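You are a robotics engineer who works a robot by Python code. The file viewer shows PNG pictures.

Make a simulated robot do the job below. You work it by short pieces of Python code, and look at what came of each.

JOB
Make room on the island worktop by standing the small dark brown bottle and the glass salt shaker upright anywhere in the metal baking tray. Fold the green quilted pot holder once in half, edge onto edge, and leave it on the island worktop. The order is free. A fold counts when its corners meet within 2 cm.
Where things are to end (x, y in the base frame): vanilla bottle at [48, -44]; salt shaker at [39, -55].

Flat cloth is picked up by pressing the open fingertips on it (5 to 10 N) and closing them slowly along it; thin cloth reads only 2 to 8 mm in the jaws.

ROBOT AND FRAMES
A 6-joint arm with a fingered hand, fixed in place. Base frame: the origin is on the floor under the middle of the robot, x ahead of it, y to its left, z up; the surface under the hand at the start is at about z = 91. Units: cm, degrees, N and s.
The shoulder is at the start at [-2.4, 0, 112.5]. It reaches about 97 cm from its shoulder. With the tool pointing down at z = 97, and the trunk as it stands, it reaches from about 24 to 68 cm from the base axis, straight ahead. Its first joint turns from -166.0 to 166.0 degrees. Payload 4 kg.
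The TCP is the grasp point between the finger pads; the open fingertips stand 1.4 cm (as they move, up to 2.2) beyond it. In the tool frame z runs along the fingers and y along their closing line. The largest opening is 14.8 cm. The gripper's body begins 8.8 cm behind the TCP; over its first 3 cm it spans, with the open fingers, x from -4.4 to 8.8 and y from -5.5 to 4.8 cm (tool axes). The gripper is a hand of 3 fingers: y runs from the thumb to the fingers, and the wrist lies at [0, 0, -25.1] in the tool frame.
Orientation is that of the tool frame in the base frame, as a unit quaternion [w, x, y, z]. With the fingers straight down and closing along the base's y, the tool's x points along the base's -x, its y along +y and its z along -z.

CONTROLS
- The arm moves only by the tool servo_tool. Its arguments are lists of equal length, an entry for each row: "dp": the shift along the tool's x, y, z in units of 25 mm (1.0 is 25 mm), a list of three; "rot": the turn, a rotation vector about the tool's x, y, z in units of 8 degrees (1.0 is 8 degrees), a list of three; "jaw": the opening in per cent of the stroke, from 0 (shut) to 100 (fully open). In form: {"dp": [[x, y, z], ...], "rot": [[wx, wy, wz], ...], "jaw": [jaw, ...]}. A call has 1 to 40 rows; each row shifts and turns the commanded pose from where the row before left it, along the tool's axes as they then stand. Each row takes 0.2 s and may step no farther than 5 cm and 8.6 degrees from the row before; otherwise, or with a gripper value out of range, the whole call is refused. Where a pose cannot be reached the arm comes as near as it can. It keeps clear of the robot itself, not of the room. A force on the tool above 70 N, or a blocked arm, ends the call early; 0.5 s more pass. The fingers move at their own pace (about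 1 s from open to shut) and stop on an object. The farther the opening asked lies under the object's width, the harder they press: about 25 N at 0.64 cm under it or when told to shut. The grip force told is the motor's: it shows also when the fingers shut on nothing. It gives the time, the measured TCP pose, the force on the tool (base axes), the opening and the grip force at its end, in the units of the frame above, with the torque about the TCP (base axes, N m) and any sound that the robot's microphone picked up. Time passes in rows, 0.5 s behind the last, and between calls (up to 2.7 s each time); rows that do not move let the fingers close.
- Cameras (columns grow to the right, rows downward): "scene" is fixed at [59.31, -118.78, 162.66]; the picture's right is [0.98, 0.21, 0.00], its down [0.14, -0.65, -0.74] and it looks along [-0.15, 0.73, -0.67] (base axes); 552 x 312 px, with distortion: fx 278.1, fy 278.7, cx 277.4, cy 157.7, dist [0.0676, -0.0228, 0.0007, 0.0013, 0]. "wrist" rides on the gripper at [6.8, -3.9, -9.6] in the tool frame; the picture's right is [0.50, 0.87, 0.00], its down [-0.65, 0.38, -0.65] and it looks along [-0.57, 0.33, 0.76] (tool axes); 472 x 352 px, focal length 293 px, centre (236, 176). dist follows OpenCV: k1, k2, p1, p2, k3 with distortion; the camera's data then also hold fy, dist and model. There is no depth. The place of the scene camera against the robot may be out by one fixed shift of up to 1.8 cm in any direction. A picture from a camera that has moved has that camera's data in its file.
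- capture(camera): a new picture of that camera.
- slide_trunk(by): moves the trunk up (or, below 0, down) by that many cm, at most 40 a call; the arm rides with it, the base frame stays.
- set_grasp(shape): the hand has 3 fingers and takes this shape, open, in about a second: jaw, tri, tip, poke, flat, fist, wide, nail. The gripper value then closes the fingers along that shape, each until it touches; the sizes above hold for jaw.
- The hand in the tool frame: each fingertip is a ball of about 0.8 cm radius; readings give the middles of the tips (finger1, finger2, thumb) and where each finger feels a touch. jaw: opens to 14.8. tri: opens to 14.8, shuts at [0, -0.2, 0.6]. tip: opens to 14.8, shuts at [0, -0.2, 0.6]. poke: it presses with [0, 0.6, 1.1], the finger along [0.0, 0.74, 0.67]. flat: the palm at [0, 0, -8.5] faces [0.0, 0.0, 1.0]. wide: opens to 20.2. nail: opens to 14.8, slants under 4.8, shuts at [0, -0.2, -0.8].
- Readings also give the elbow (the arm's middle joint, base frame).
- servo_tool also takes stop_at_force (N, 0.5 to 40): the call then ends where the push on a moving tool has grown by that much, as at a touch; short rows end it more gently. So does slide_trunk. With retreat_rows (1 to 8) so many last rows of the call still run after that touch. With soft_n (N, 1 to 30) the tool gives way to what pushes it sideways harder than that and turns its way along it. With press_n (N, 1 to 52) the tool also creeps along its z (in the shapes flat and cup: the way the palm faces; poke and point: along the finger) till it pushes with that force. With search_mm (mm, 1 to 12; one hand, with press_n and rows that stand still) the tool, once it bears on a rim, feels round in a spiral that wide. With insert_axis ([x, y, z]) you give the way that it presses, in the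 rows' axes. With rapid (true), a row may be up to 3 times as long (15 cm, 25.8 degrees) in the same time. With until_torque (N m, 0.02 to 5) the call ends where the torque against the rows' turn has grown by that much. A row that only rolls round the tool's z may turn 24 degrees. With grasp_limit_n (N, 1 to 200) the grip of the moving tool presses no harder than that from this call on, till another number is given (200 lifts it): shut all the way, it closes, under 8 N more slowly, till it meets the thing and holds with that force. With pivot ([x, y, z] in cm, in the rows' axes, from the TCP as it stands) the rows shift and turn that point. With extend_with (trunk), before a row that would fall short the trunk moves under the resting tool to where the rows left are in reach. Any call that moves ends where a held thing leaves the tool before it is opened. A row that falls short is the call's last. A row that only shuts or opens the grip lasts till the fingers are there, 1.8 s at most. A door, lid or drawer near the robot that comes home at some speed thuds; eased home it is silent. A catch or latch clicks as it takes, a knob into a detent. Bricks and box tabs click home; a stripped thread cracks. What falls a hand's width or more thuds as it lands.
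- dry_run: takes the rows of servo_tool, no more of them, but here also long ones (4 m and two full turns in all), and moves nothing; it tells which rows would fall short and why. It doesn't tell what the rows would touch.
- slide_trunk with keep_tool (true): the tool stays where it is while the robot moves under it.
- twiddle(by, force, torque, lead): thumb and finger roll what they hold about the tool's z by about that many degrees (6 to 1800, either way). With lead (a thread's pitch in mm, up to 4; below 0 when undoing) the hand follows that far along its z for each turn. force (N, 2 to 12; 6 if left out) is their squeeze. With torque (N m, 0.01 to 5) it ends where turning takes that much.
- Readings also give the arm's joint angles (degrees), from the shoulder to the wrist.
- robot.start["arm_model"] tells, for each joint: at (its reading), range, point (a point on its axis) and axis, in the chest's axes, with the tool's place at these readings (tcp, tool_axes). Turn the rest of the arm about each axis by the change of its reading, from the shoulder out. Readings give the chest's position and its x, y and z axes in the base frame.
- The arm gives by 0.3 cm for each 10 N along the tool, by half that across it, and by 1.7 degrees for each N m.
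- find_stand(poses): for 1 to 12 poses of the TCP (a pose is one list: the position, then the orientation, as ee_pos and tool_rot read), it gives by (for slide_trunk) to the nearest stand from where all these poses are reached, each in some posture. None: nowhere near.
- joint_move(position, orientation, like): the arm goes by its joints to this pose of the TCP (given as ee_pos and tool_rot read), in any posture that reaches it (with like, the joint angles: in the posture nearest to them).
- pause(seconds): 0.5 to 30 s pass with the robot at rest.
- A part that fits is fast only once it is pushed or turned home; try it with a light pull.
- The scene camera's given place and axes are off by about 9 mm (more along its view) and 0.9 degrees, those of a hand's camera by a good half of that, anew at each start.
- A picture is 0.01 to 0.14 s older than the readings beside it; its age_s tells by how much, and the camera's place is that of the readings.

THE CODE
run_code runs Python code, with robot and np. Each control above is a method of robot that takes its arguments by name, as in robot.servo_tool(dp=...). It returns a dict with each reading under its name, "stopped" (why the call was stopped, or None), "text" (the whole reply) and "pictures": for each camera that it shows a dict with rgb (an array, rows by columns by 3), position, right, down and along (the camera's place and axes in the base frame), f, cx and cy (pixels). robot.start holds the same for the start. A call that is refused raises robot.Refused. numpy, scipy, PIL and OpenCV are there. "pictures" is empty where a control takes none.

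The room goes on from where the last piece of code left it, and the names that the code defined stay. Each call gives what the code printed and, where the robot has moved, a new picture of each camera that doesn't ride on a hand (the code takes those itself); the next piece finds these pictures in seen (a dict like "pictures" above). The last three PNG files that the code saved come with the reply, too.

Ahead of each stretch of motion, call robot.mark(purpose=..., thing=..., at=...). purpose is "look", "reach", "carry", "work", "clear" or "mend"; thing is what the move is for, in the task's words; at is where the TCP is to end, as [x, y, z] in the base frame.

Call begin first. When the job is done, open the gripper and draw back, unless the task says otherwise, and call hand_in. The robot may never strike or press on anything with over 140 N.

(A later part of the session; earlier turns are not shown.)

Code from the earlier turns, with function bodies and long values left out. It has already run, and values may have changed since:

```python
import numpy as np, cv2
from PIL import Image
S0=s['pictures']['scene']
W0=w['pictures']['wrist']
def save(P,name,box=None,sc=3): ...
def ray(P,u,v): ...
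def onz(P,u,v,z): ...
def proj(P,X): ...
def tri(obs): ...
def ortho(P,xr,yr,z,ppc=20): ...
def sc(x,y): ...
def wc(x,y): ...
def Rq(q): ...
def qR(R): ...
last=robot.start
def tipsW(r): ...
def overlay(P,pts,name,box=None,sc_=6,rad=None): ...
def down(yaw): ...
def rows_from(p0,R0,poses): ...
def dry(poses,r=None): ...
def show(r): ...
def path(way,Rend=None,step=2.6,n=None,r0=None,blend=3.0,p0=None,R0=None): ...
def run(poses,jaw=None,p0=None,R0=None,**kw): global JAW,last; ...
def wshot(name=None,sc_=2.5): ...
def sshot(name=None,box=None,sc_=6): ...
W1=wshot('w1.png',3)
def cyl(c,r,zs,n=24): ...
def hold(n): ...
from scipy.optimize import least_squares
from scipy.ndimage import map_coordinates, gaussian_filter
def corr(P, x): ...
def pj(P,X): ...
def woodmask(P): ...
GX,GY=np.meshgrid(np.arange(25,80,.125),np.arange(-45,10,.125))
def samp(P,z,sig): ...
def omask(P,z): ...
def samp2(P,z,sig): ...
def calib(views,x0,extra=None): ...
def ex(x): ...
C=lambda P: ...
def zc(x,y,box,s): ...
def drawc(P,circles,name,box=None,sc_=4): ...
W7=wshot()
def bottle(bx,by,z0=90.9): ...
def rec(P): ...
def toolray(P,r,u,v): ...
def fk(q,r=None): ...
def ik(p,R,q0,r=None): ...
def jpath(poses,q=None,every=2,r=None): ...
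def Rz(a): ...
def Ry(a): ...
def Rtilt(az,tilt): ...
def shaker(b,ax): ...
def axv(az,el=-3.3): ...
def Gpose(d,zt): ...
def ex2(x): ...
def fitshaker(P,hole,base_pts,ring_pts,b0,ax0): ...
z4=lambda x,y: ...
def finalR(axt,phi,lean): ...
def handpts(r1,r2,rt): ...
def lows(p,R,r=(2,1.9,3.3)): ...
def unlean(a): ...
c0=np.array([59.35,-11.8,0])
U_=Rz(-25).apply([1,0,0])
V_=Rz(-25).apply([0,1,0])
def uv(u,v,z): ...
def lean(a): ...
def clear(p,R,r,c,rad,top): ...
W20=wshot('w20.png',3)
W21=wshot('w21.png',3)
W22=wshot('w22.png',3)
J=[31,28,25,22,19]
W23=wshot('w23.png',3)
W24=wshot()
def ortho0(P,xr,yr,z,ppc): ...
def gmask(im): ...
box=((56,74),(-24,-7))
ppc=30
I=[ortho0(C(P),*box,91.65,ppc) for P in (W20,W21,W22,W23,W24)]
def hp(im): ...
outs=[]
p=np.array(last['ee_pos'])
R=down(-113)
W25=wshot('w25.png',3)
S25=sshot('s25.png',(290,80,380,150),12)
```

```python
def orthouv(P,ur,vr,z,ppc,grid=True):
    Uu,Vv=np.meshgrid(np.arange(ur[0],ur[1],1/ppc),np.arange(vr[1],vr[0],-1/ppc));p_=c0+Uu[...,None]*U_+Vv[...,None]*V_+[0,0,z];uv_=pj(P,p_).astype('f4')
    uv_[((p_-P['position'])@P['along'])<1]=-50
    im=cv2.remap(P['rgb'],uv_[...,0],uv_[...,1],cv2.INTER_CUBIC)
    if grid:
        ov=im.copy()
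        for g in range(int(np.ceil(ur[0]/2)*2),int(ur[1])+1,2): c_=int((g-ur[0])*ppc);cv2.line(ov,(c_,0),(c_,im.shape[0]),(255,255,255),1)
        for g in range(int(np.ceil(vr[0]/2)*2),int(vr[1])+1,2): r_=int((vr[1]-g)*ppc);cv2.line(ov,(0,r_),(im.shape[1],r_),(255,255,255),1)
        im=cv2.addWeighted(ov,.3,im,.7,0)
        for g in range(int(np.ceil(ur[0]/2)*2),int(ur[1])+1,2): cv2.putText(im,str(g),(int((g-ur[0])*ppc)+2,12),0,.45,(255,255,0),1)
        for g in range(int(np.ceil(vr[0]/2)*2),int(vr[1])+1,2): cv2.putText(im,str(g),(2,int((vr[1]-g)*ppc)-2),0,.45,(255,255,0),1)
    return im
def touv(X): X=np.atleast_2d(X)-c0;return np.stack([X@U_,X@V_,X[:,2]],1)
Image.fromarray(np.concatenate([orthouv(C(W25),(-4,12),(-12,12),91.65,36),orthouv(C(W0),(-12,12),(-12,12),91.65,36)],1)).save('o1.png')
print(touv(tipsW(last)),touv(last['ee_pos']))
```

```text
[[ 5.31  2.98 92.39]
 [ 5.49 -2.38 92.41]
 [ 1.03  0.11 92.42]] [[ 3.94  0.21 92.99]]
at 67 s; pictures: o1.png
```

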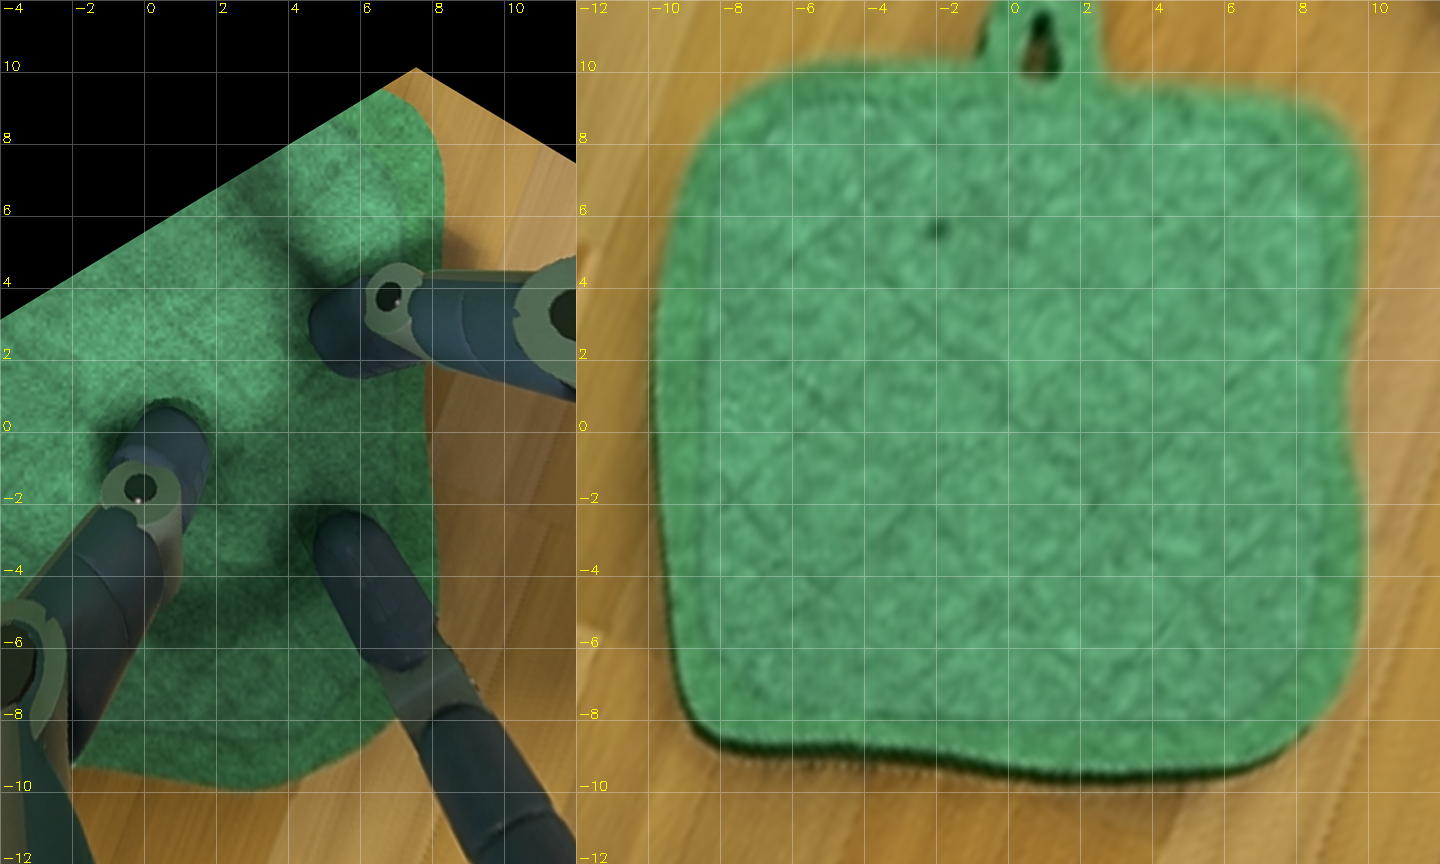

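```python
R=down(-114)
robot.mark(purpose="reach",thing="green quilted pot holder",at=list(uv(5.1,0.2,93)))
P_=[(uv(u,0.2,z),R) for u,z in ((3.95,93.5),(4.2,93.85),(4.7,93.85),(5.05,93.6),(5.1,93.25),(5.1,93.0))]
r=run(P_,jaw=[28,34,41,46,46,46])
print(touv(tipsW(last)))
robot.mark(purpose="work",thing="green quilted pot holder",at=list(uv(5.1,0.2,92.9)))
J=[46]*5+list(np.linspace(43.5,21,10))
r=run(hold(len(J)),jaw=J,press_n=9)
W26=wshot('w26.png',3);S26=sshot('s26.png',(290,80,380,150),12)
```

```text
{'stopped': None, 'time_s': 68.9, 'ee_pos': [64.16, -13.8, 92.99], 'tool_rot': [0.0, 0.839, 0.545, 0.001], 'ft_force': [0.0, 0.0, 1.7], 'torque': [-0.03, -0.02, -0.02], 'finger_gap': 6.82, 'grasp_force': 0.1, 'fingertips': [[3.59, 2.12, 0.55], [-3.59, 2.08, 0.59], [0.0, -4.19, 0.6]]}
{"joints allow a turn about the tool's z of": [160.0, -180.0]}
[[ 7.26  3.85 92.45]
 [ 7.35 -3.33 92.4 ]
 [ 1.02  0.15 92.39]]
{'stopped': None, 'time_s': 76.0, 'ee_pos': [63.96, -13.64, 92.8], 'tool_rot': [-0.002, 0.839, 0.545, 0.001], 'ft_force': [-1.0, 0.6, 6.6], 'torque': [0.03, 0.03, 0.0], 'finger_gap': 2.91, 'grasp_force': 3.3, 'fingertips': [[1.39, 0.81, 0.27], [-1.36, 0.8, 0.33], [-0.01, -1.77, 0.22]]}
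{'mean force': [-0.28, 0.01, 8.57], "joints allow a turn about the tool's z of": [160.0, -180.0]}
at 76 s; pictures: scene, w26.png, s26.png
```

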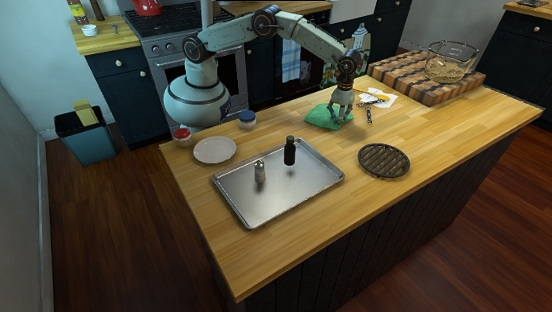

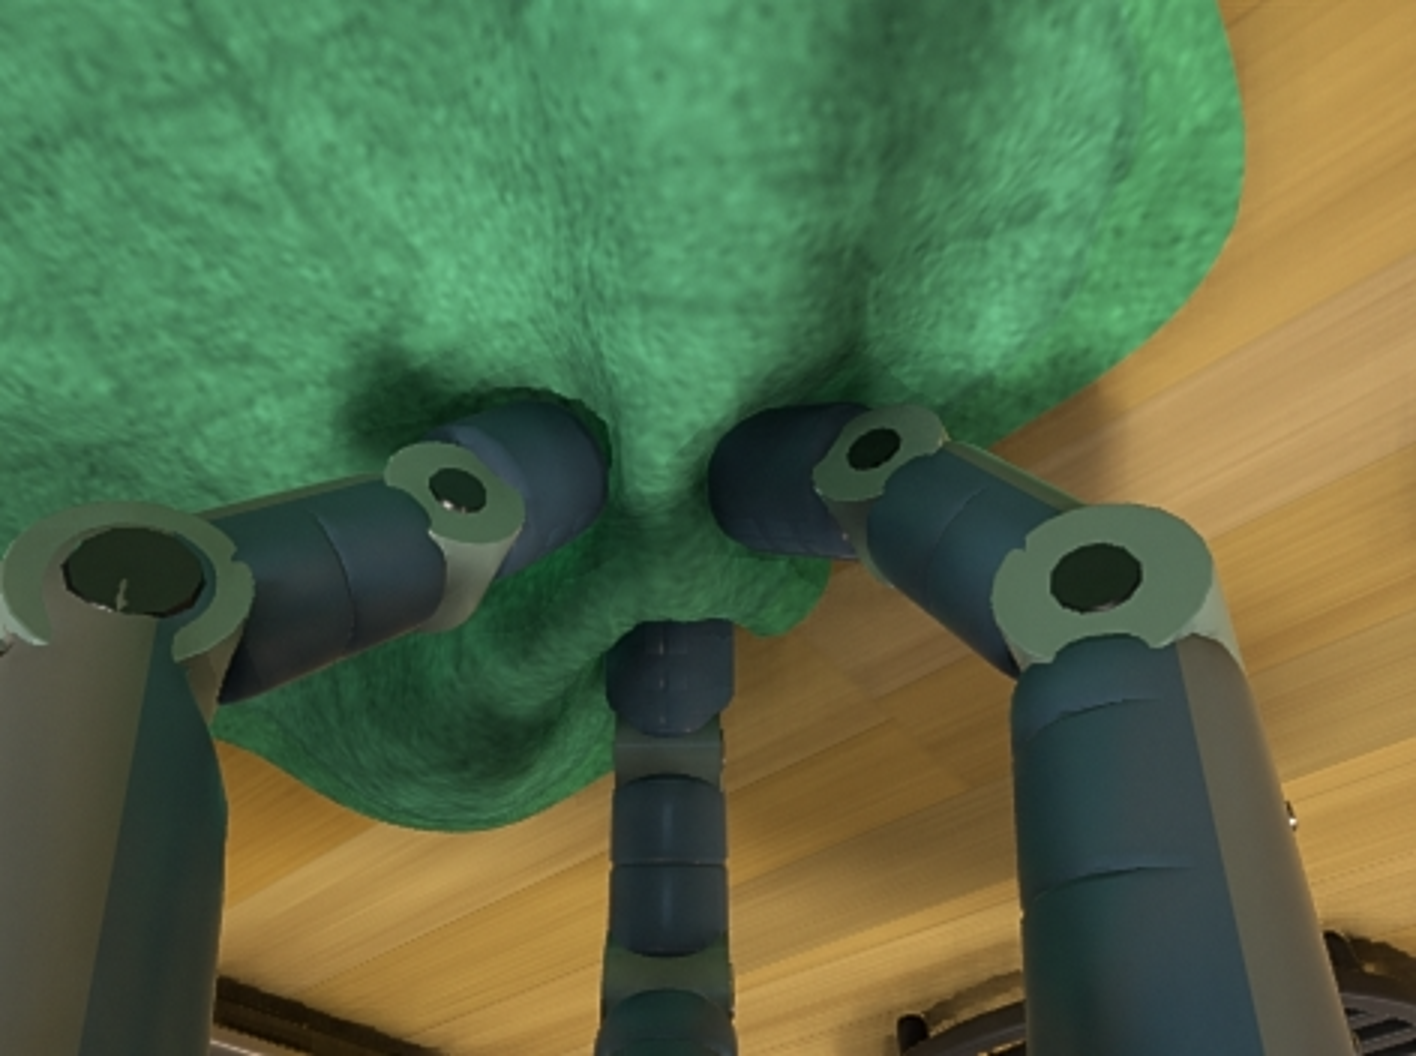

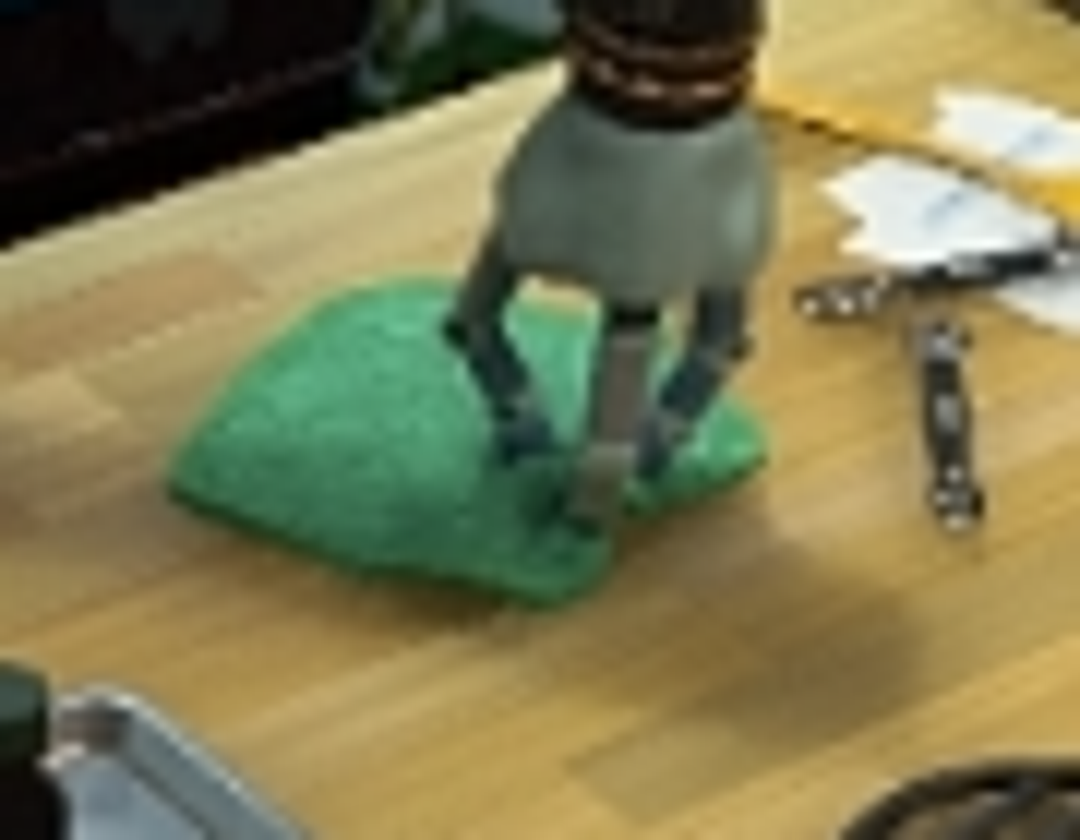

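```python
J=[17,13,9,5,0]
r=run(hold(len(J)),jaw=J,press_n=6)
W27=wshot('w27.png',3);S27=sshot('s27.png',(290,80,380,150),12)
```

```text
{'stopped': None, 'time_s': 77.2, 'ee_pos': [63.93, -13.63, 92.79], 'tool_rot': [-0.001, 0.839, 0.545, 0.001], 'ft_force': [-0.6, 0.2, 6.1], 'torque': [0.04, 0.07, -0.04], 'finger_gap': 2.62, 'grasp_force': 25.3, 'fingertips': [[1.19, 0.69, 0.27], [-1.29, 0.74, 0.22], [0.0, -1.67, 0.32]]}
{'mean force': [-0.71, 0.44, 6.12], "joints allow a turn about the tool's z of": [160.0, -180.0]}
at 77 s; pictures: scene, w27.png, s27.png
```

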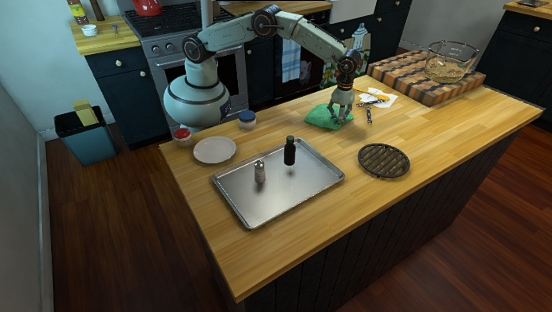

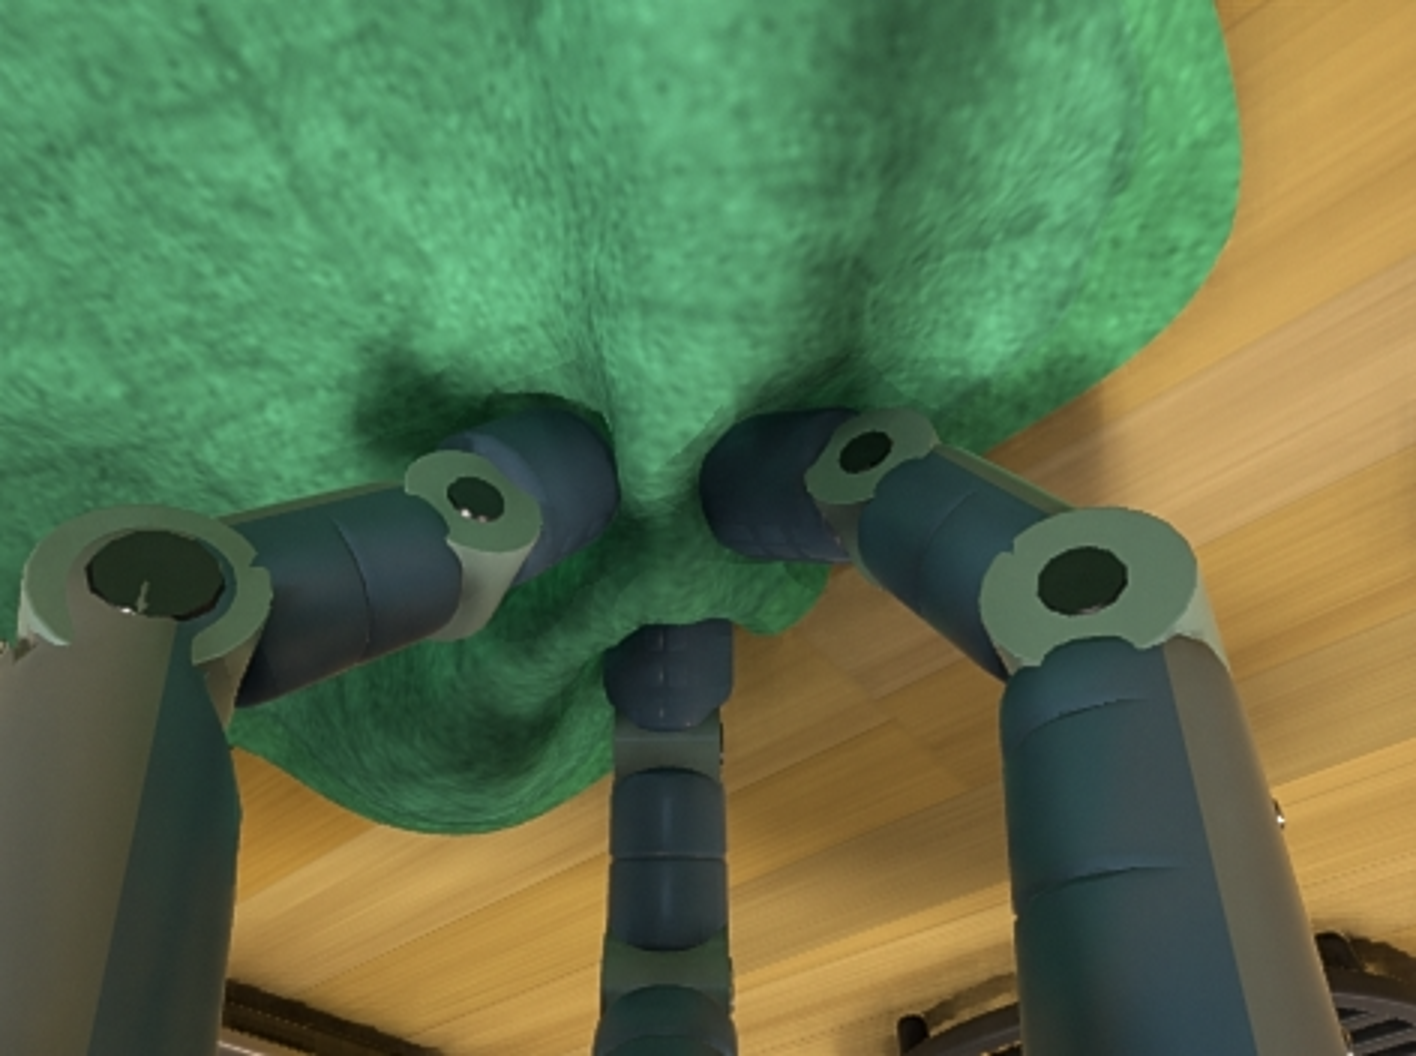

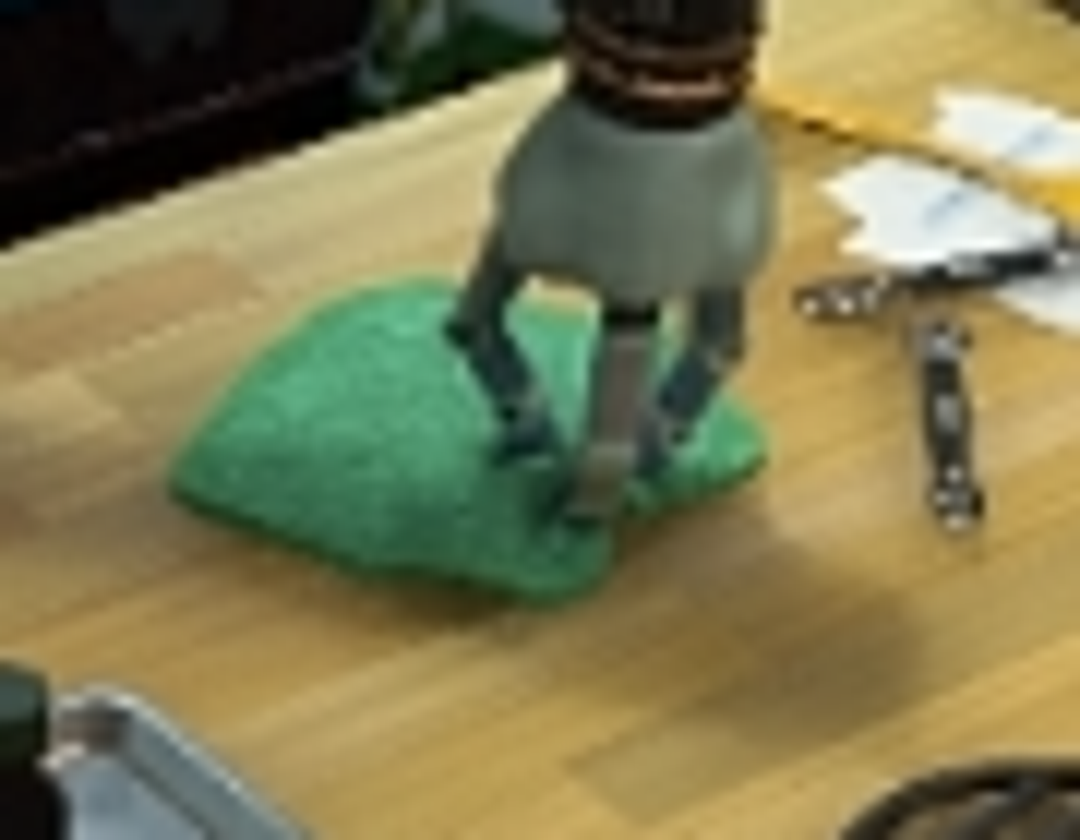

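```python
R0=down(-114)
robot.mark(purpose="work",thing="green quilted pot holder",at=list(uv(-4.2,0.2,94.4)))
pts=[(4.9,93.1,0),(4.88,93.6,1.5),(4.75,94.3,4.5),(4.45,95.1,8.5),(3.95,95.9,13),(3.3,96.6,18),(2.6,97.0,22),(2.1,97.2,25),(1.8,97.25,26)]
r=run([(uv(u,0.2,z),lean(-a)*R0) for u,z,a in pts],jaw=0)
W28=wshot('w28.png',3);S28=sshot('s28.png',(290,80,380,150),12)
```

```text
{'stopped': None, 'time_s': 79.4, 'ee_pos': [61.24, -12.42, 97.01], 'tool_rot': [0.191, 0.817, 0.531, 0.116], 'ft_force': [-0.2, 0.2, 0.5], 'torque': [0.07, 0.08, 0.01], 'finger_gap': 2.55, 'grasp_force': 24.7, 'fingertips': [[1.2, 0.83, 0.3], [-1.36, 0.81, 0.36], [-0.01, -1.39, 0.2]]}
{"joints allow a turn about the tool's z of": [140.0, -200.0]}
at 79 s; pictures: scene, w28.png, s28.png
```

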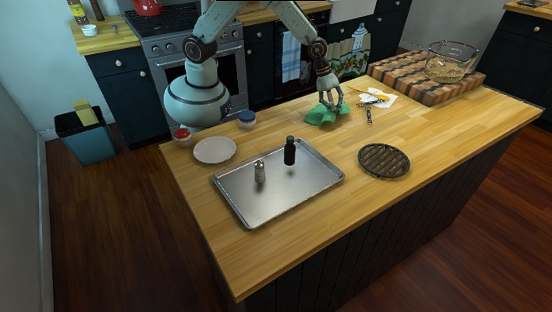

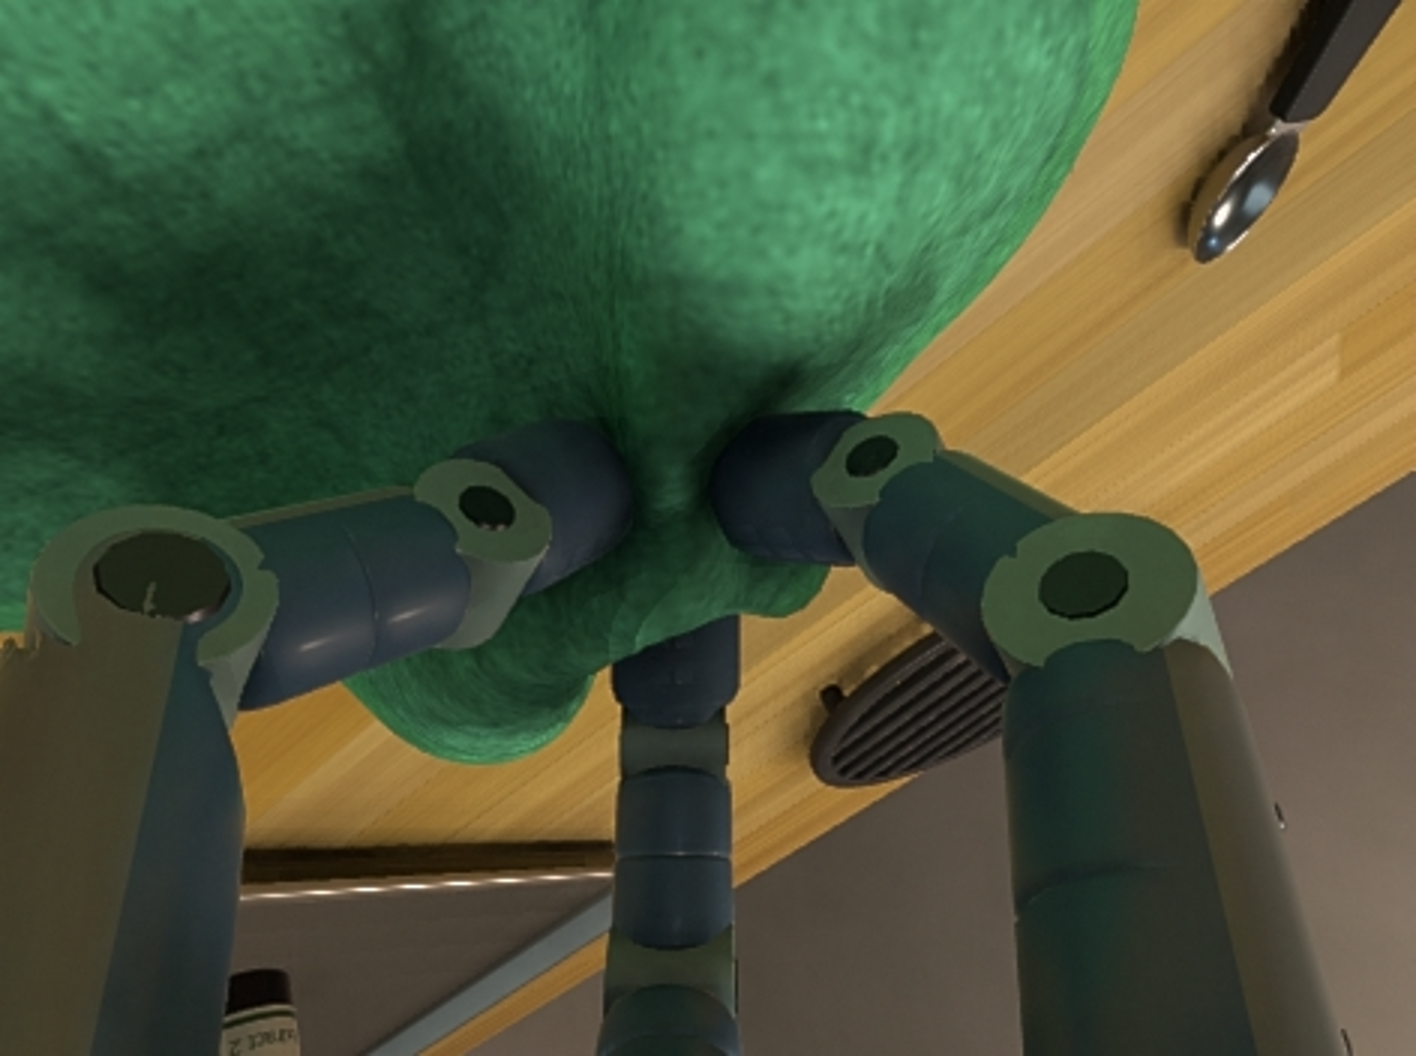

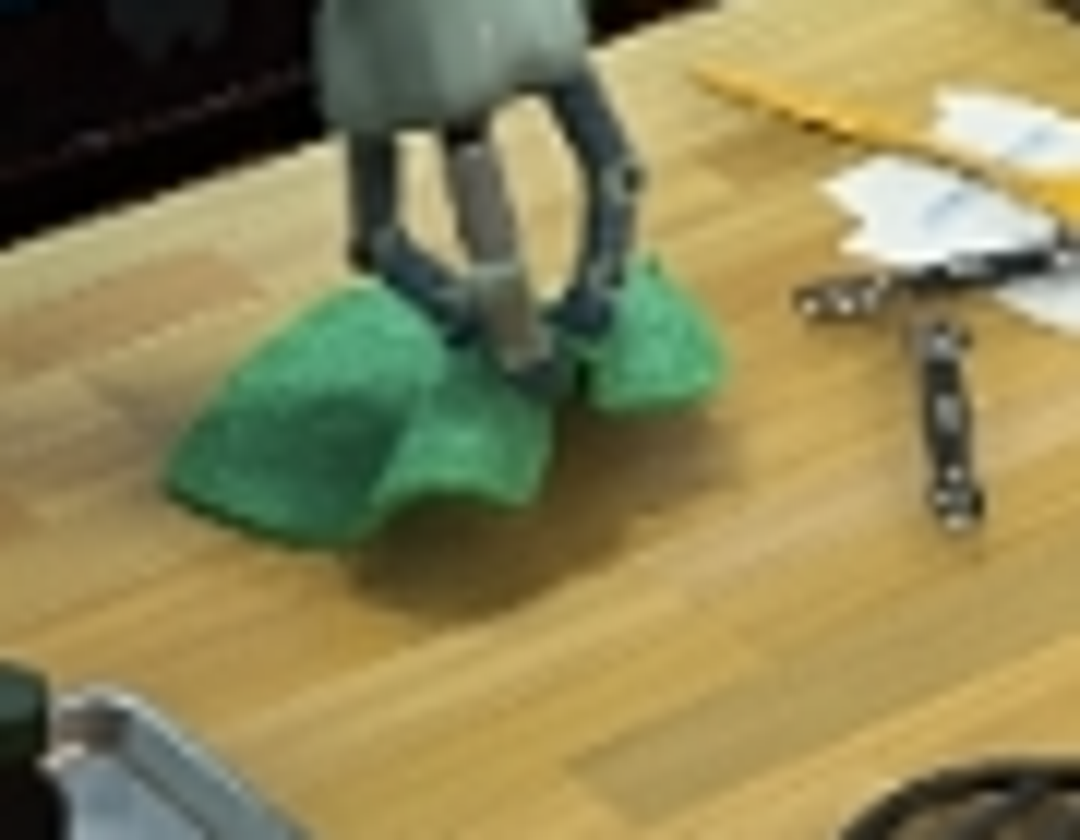

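```python
import time
import os;print(os.cpu_count())
# scene camera against the corrected hand camera
m0=gmask(S0['rgb'])
pairs=[(sc(557,140),[41.2,-9.25,102.25]),(sc(463,300),[38.8,-21.7,100.0]),(sc(967,294),tri([(C(W0),*wc(890,694)),(C(W1),*wc(783,821)),(C(W7),*wc(364,698))])[0]),
       (sc(1022,130),tri([(C(W0),*wc(1098,800)),(C(W1),*wc(1062,933))])[0]),(sc(1425,210),onz(C(W0),*wc(857,912),91.1))]
def lum(P,z,sig,ch):
    X=np.stack([GX,GY,np.full_like(GX,z)],-1);q=pj(P,X);rgb=P['rgb'].astype('f8')+8
    g=np.log(rgb[...,1]/rgb[...,0]) if ch else np.log(rgb[...,1])
    a=map_coordinates(g,[q[...,1],q[...,0]],order=1,mode='nearest');return cv2.GaussianBlur(a,(0,0),sig)-cv2.GaussianBlur(a,(0,0),sig*3)
ref=lum(C(W0),91.55,5,1);mk=(np.hypot(GX-59.5,GY+11.5)<14.5)&(GX>46.5)
ref2=lum(C(W0),91,5,0);mk2=omask(C(W0),91)&omask(corr(S0,np.array([0,0,0,-.7,0,0.])),91)
tipobs=[(zc(232,677,(230,0),10),0),(zc(637,720,(230,0),10),1),(zc(345,876,(230,0),10),2)];T0=tipsW(robot.start)
def f(x):
    P=corr(S0,x)
    r=[(pj(P,np.array(X,float))-np.array(q))/0.7 for q,X in pairs]+[(pj(P,T0[i])-np.array(q))/0.7 for q,i in tipobs]
    r.append(((lum(P,91.55,5,1)-ref)[mk][::40])/0.12);r.append((lum(P,91,5,0)-ref2)[mk2][::60]/0.08)
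    return np.concatenate(r+[x[:3]/1.0,x[3:]/0.6])
s=least_squares(f,np.array([0,0,0,-.7,0,0.]));XS=s.x;print(XS,s.fun[:16].round(1))
CS=lambda P: corr(P,XS)
Image.fromarray(np.concatenate([orthouv(CS(S0),(-14,14),(-14,14),91.65,25),orthouv(C(W0),(-14,14),(-14,14),91.65,25)],1)).save('o1.png')
Image.fromarray(np.concatenate([orthouv(CS(S25),(-14,14),(-14,14),91.65,20),orthouv(CS(S27),(-14,14),(-14,14),91.65,20),orthouv(CS(S28),(-14,14),(-14,14),91.65,20)],1)).save('o2.png')
```

```text
2
[-0.35  0.11  0.78 -0.45  0.25 -0.03] [-0.5  1.1  0.2 -0.3 -0.9  0.6  0.9 -0.3 -1.4 -0.1 -0.1  1.5 -1.2  0.8
  0.  -0.1]
at 79 s; pictures: o1.png, o2.png
```

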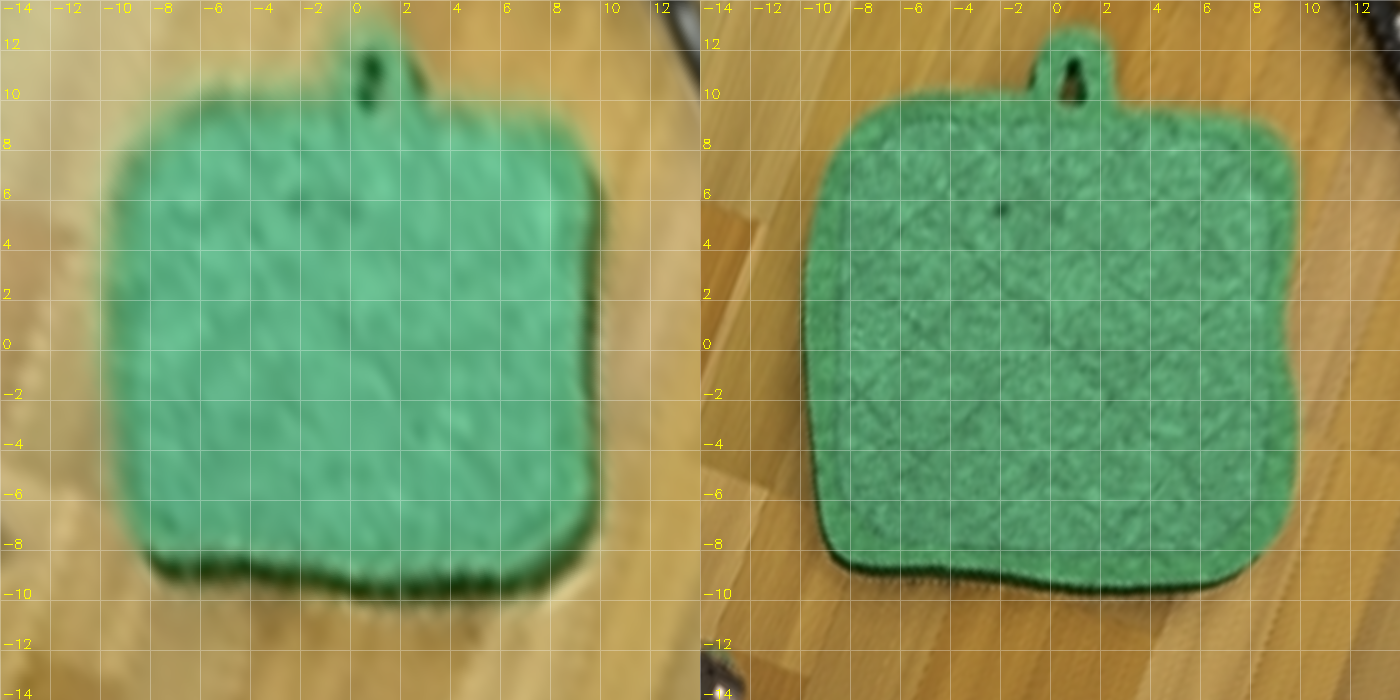

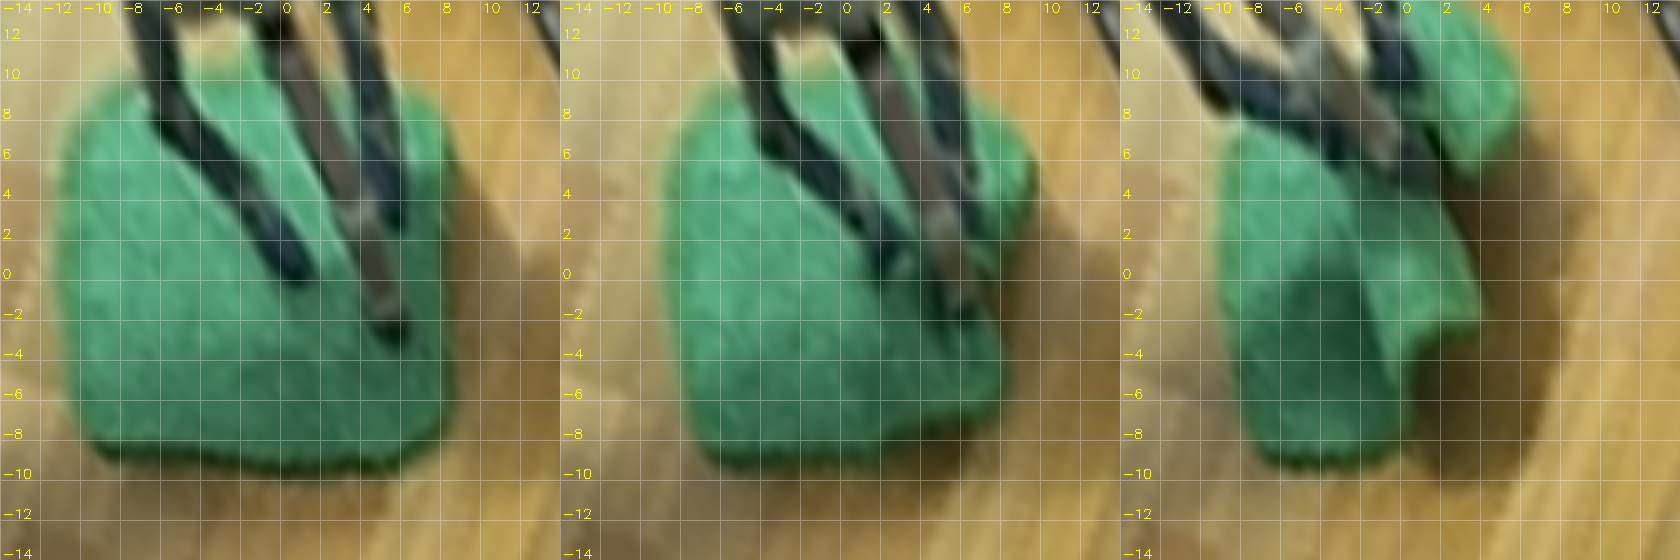

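```python
src='''
import numpy as np, copy
from scipy.spatial import cKDTree
import scipy.sparse as sp
from scipy.spatial.transform import Rotation as Rot
def cr(a,b): return np.stack([a[:,1]*b[:,2]-a[:,2]*b[:,1],a[:,2]*b[:,0]-a[:,0]*b[:,2],a[:,0]*b[:,1]-a[:,1]*b[:,0]],1)
def dt_(a,b): return np.einsum('ij,ij->i',a,b)
class Cloth:
    def __init__(s,Lg,n=15,u0=-1.6,mu=0.3):
        s.n=n;a=np.linspace(-1,1,n);A,B=np.meshgrid(a,a,indexing='ij');k=0.11
        s.mat=np.stack([9.8*A*(1-k*B**4*A*A),9.6*B*(1-k*A**4*B*B)],-1).reshape(-1,2)
        s.x=np.c_[s.mat+[u0,0.2],np.full(n*n,0.3)];s.v=np.zeros_like(s.x);s.mu=mu
        T=[];Q=[]
        for i in range(n-1):
            for j in range(n-1):
                p,q,r,t=i*n+j,(i+1)*n+j,(i+1)*n+j+1,i*n+j+1;Q.append((p,q,r,t))
                T+=[(p,q,r),(p,r,t)] if (i+j)%2 else [(p,q,t),(q,r,t)]
        s.T=np.array(T);s.Q=np.array(Q);E={}
        for t in T:
            for k in range(3): E.setdefault(tuple(sorted((t[k],t[(k+1)%3]))),[]).append(t[(k+2)%3])
        s.E=np.array(list(E));s.H=np.array([(o[0],o[1],e[0],e[1]) for e,o in E.items() if len(o)==2])
        s.L0=np.linalg.norm(s.x[s.E[:,0]]-s.x[s.E[:,1]],axis=1);N=n*n;rho=0.108;s.m=rho*365/N
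        x1,x2,x3,x4=[s.x[s.H[:,k]] for k in range(4)];e=x4-x3
        ar=(np.linalg.norm(cr(x1-x3,e),axis=1)+np.linalg.norm(cr(x2-x3,e),axis=1))/2
        s.kb=rho*981*Lg**3*dt_(e,e)/ar;s.ks=1.3e5
        ne=len(s.E);s.D=sp.csr_matrix((np.r_[np.ones(ne),-np.ones(ne)],(np.r_[s.E[:,0],s.E[:,1]],np.r_[np.arange(ne),np.arange(ne)])),shape=(N,ne));s.DT=s.D.T.tocsr()
        nh=len(s.H);s.S=sp.csr_matrix((np.ones(4*nh),(s.H.T.ravel(),np.arange(4*nh))),shape=(N,4*nh))
        nq=len(Q);s.W=sp.vstack([sp.eye(N),sp.csr_matrix((np.full(4*nq,.25),(np.repeat(np.arange(nq),4),s.Q.ravel())),shape=(nq,N))]).tocsr();s.WT=s.W.T.tocsr();s.pm=s.W@s.mat
        s.att=[];s.th=np.zeros(nh);s.dt=4e-4;s.tips=None;s.rs=np.random.RandomState(0);s.corn=[0,(n-1)*n,n*n-1,n-1]
    def attach(s,tips,k=1):
        P=s.W@s.x;s.att=[]
        for i,t in enumerate(tips):
            j=np.argmin(np.linalg.norm(P-t,axis=1));s.att.append((j,i))
    def go(s,fn,T,push=0):
        ns=int(T/s.dt);H=s.H
        for it in range(ns):
            if it%10==0: 
                sph,rad,R,tips=fn((it+5)/ns)
            x=s.x;d=s.DT@x;L=np.sqrt(dt_(d,d));d/=L[:,None];dv=dt_(s.DT@s.v,d)
            F=s.D@(d*(-s.ks*(L-s.L0)-15*dv)[:,None])
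            x1,x2,x3,x4=x[H[:,0]],x[H[:,1]],x[H[:,2]],x[H[:,3]];e=x4-x3;el=np.sqrt(dt_(e,e))
            N1=cr(x1-x3,x1-x4);N2=cr(x2-x4,x2-x3);a1=dt_(N1,N1);a2=dt_(N2,N2)
            th=np.arctan2(dt_(cr(N1,N2),e)/el,dt_(N1,N2));N1/=a1[:,None];N2/=a2[:,None]
            c=(s.kb*(th+0.002*(th-s.th)/s.dt*0.3))[:,None];s.th=th
            u1=N1*el[:,None];u2=N2*el[:,None];u3=N1*(dt_(x1-x4,e)/el)[:,None]+N2*(dt_(x2-x4,e)/el)[:,None];u4=-u1-u2-u3
            F+=s.S@np.concatenate([c*u1,c*u2,c*u3,c*u4])
            F[:,2]-=s.m*981;F-=s.m*6*s.v
            P=s.W@x;G=np.zeros_like(P)
            if it%25==0:
                pr=cKDTree(P).query_pairs(1.4,output_type='ndarray');pr=pr[np.linalg.norm(s.pm[pr[:,0]]-s.pm[pr[:,1]],axis=1)>2.3]
                ii,jj=np.nonzero(np.linalg.norm(P[:,None]-sph[None],axis=2)<rad+0.9)
            if len(pr):
                d=P[pr[:,0]]-P[pr[:,1]];L=np.sqrt(dt_(d,d));f=d*(np.maximum(0.9-L,0)*2e4/L)[:,None];np.add.at(G,pr[:,0],f);np.add.at(G,pr[:,1],-f)
            if len(ii):
                d=P[ii]-sph[jj];L=np.sqrt(dt_(d,d));np.add.at(G,ii,d*(np.maximum(rad[jj]+0.25-L,0)*8e4/L)[:,None])
            for j,i in s.att: G[j]+=1.5e5*(tips[i]+R[:,2]*1.2-P[j])
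            if push: G[s.pj,2]+=push
            F+=s.WT@G
            s.v+=F*(s.dt/s.m)
            z=x[:,2]+s.v[:,2]*s.dt;k=z<0.3
            J=(0.3-z[k])/s.dt;s.v[k,2]+=J;vt=s.v[k,:2];sp_=np.sqrt((vt*vt).sum(1))+1e-9;s.v[k,:2]=vt*np.maximum(1-s.mu*J/sp_,0)[:,None]
            s.x=x+s.v*s.dt
def hand(u,v,z,lam,r,yaw=0):
    R=(Rot.from_euler('z',yaw,degrees=True)*Rot.from_euler('y',-lam,degrees=True)).as_matrix()@np.array([[0,1,0],[1,0,0],[0,0,-1.]]).T
    p=np.array([u,v,z]);tips=[];sph=[]
    rd=np.interp(r,[.8,2.5,4.1,5.2,8.2],[2.9,4.3,5.5,6.3,8.3]);rp=np.interp(r,[.8,2.5,4.1,5.2,8.2],[4.7,5.46,6.2,6.5,7.2])
    for a in (30,150,270):
        e=np.array([np.cos(np.radians(a)),np.sin(np.radians(a)),0]);t=e*r+[0,0,.35];D=e*rd+[0,0,-1.5];Pp=e*rp+[0,0,-4.65]
        tips.append(p+R@t);sph+=[p+R@q for q in (t,(t+D)/2,D,(2*D+Pp)/3,(D+2*Pp)/3,Pp)]
    return np.array(sph),np.full(18,0.92),R,np.array(tips)
def move(c,a,b,T,**k):
    a=np.array(a,float);b=np.array(b,float);c.go(lambda t:hand(*(a+(b-a)*t)),T,**k);return b
def pinch(Lg):
    c=Cloth(Lg);h=(5.1,.2,1.85,0,4.2);c.attach(hand(*h)[3]+[0,0,-1.2])
    P=c.W@c.x;c.pj=np.nonzero(np.hypot(P[:,0]-5.1,P[:,1]-.2)<2.2)[0]
    h=move(c,h,(5.1,.2,1.85,0,3.7),0.3,push=600);h=move(c,h,(4.9,.2,1.85,0,1.5),0.9);move(c,h,h,0.2);return c,h
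'''
open('mycloth.py','w').write(src)
import importlib,sys,copy
sys.path.insert(0,'.')
import mycloth;importlib.reload(mycloth)
from mycloth import move,pinch,hand
def render(c,h,P,box,s,bg=False):
    X=c0+c.x[:,:1]*U_+c.x[:,1:2]*V_+np.c_[0*c.x[:,0],0*c.x[:,0],c.x[:,2]+91]
    im=np.array(Image.fromarray(P['rgb']).crop(box).resize(((box[2]-box[0])*s,(box[3]-box[1])*s),Image.BICUBIC))
    q=((pj(P,X)+.5-box[:2])*s).astype('i4');n=c.n
    bd=np.r_[np.arange(n),np.arange(1,n)*n+n-1,n*n-1-np.arange(1,n),(n-1-np.arange(1,n))*n]
    if bg:
        cv2.polylines(im,[q[bd]],True,(255,0,0),1,cv2.LINE_AA);return im
    im[:]=200;dep=np.linalg.norm(X[c.T].mean(1)-P['position'],axis=1)
    for t in c.T[np.argsort(-dep)]:
        N=np.cross(X[t[1]]-X[t[0]],X[t[2]]-X[t[0]]);N/=np.linalg.norm(N);fr=N@(P['position']-X[t[0]])>0;sh=.35+.65*abs(N[2])
        cv2.fillConvexPoly(im,q[t],tuple(float(k*sh) for k in ((70,200,120) if fr else (220,140,70))))
    for sp_ in hand(*h)[0]:
        cv2.circle(im,tuple(int(k) for k in (pj(P,uv(sp_[0],sp_[1],sp_[2]+91))+.5-box[:2])*s),3,(0,0,200),-1)
    return im
t0=time.time();ST={};rows=[]
for Lg in (1.8,2.6,3.4):
    c,h=pinch(Lg);a=render(c,h,CS(S27),(295,90,365,140),6,True)
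    for b in ((4.45,.2,4.1,8.5,1.5),(3.3,.2,5.6,18,1.5),(1.97,.2,6.0,26,1.5)): h=move(c,h,b,0.35)
    move(c,h,h,0.3);ST[Lg]=(c,h)
    rows.append(np.concatenate([a,render(c,h,CS(S28),(295,90,365,140),6,True),render(c,h,CS(S28),(295,90,365,140),6)],1))
Image.fromarray(np.concatenate(rows,0)).save('sim.png');print(time.time()-t0)
```

```text
20.103957176208496
at 79 s; pictures: sim.png
```

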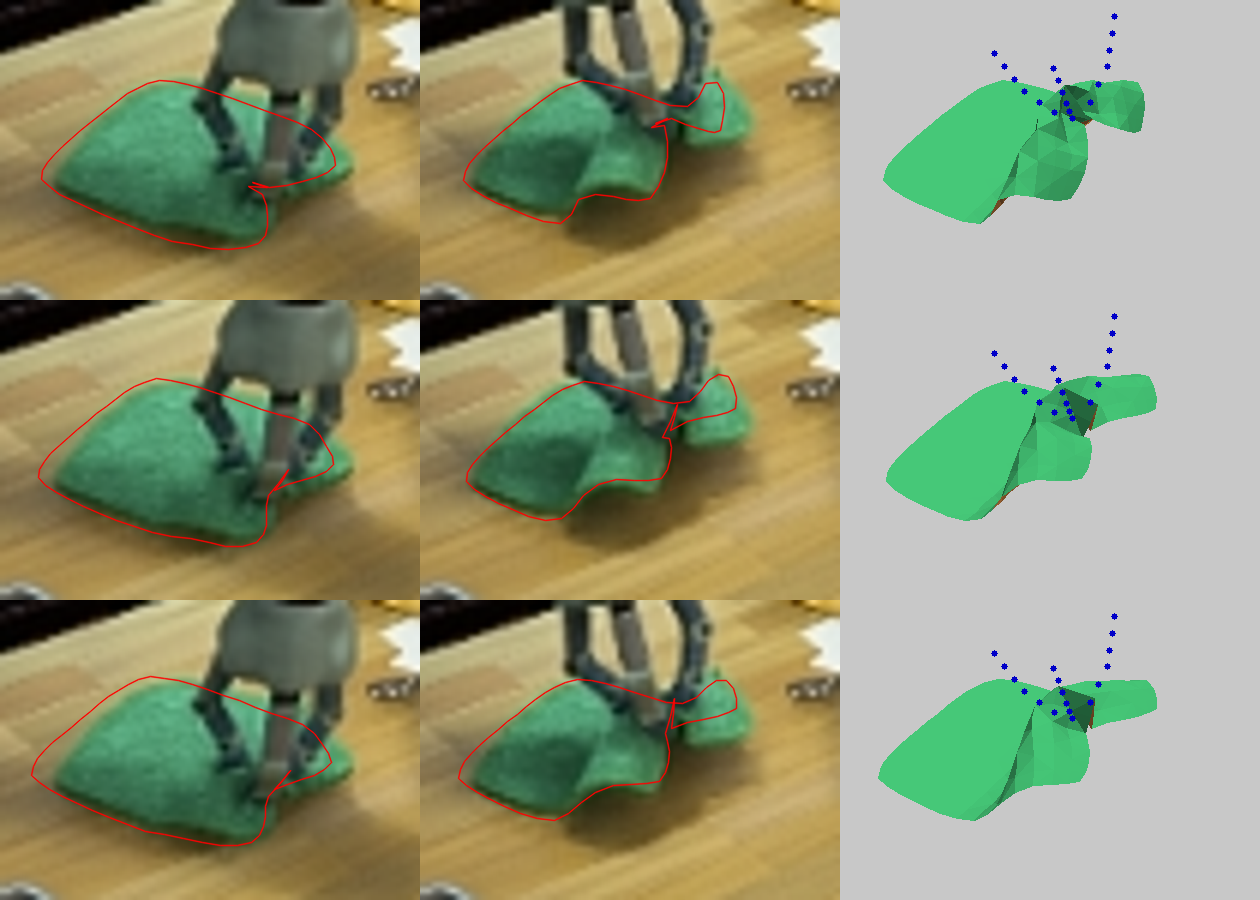

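```python
def side(c,h,W=330,s=11,u0=-17,top=False,Hh=220):
    im=np.full((Hh,W,3),235,'u1')
    if top: f=lambda X:np.stack([(X[...,0]-u0)*s,Hh/2-X[...,1]*s*0.9],-1).astype('i4');dep=-c.x[c.T].mean(1)[:,2];view=np.array([0,0,1.])
    else:
        f=lambda X:np.stack([(X[...,0]-u0)*s,Hh-10-X[...,2]*s],-1).astype('i4');dep=c.x[c.T].mean(1)[:,1];view=np.array([0,-1.,0]);cv2.line(im,(0,Hh-10),(W,Hh-10),(0,0,0),1)
    q=f(c.x)
    for t in c.T[np.argsort(-dep)]:
        N=np.cross(c.x[t[1]]-c.x[t[0]],c.x[t[2]]-c.x[t[0]]);N/=np.linalg.norm(N);sh=.5+.5*abs(N@view)
        cv2.fillConvexPoly(im,q[t],tuple(float(k*sh) for k in ((70,200,120) if N@view>0 else (220,140,70))))
    n=c.n
    if not top: cv2.polylines(im,[q[np.arange(n)*n+n//2]],False,(255,0,0),1,cv2.LINE_AA)
    for k in c.corn: cv2.circle(im,tuple(int(a) for a in q[k]),3,(160,0,160),-1)
    for sp_ in f(hand(*h)[0]): cv2.circle(im,tuple(int(k) for k in sp_),2,(0,0,200),-1)
    for g in range(-15,15,5): cv2.putText(im,str(g),(int((g-u0)*s),Hh-1),0,.3,(0,0,0),1)
    return im
def trial(Lg,steps,shots):
    c,h=copy.deepcopy(ST[Lg]);ims=[]
    for i,(b,T) in enumerate(steps):
        if b=='rel': c.att=[];continue
        h=move(c,h,b,T)
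        if i in shots: ims.append(side(c,h))
    ims.append(side(c,h,top=True));A,B,C_,D=c.x[c.corn]
    print(Lg,'B-A',(B-A).round(1),'C-D',(C_-D).round(1),'A',A.round(1),'maxz',c.x[:,2].max().round(1))
    return np.concatenate(ims,1)
def valley(ue): return [((-1.5,.2,6.2,45,1.5),.4),((ue,.2,4.9,60,1.5),.5),((ue,.2,4.9,60,1.5),.2),('rel',0),((ue-.5,.2,5.3,60,2.8),.3),((ue-7,.2,9,60,3),.6),((ue-7,.2,9,60,3),.6)]
t0=time.time();rows=[]
for Lg in (1.8,2.6):
    for ue in (-4.5,-7): rows.append(trial(Lg,valley(ue),(0,2,4,6)))
Image.fromarray(np.concatenate(rows,0)).save('sim1.png');print(time.time()-t0)
```

```text
1.8 B-A [ 0.7 -0.   0.8] C-D [0.7 0.  0.8] A [-8.  -8.4  0.3] maxz 1.9
1.8 B-A [-2.1  0.1  0. ] C-D [-2.1 -0.   0. ] A [-8.  -8.3  0.3] maxz 1.9
2.6 B-A [17.4  0.   0. ] C-D [17.4 -0.   0. ] A [-8.1 -8.3  0.3] maxz 0.3
2.6 B-A [11.9  0.   4.1] C-D [11.9 -0.   4.1] A [-7.7 -8.3  0.3] maxz 5.1
19.608647108078003
at 79 s; pictures: sim1.png
```

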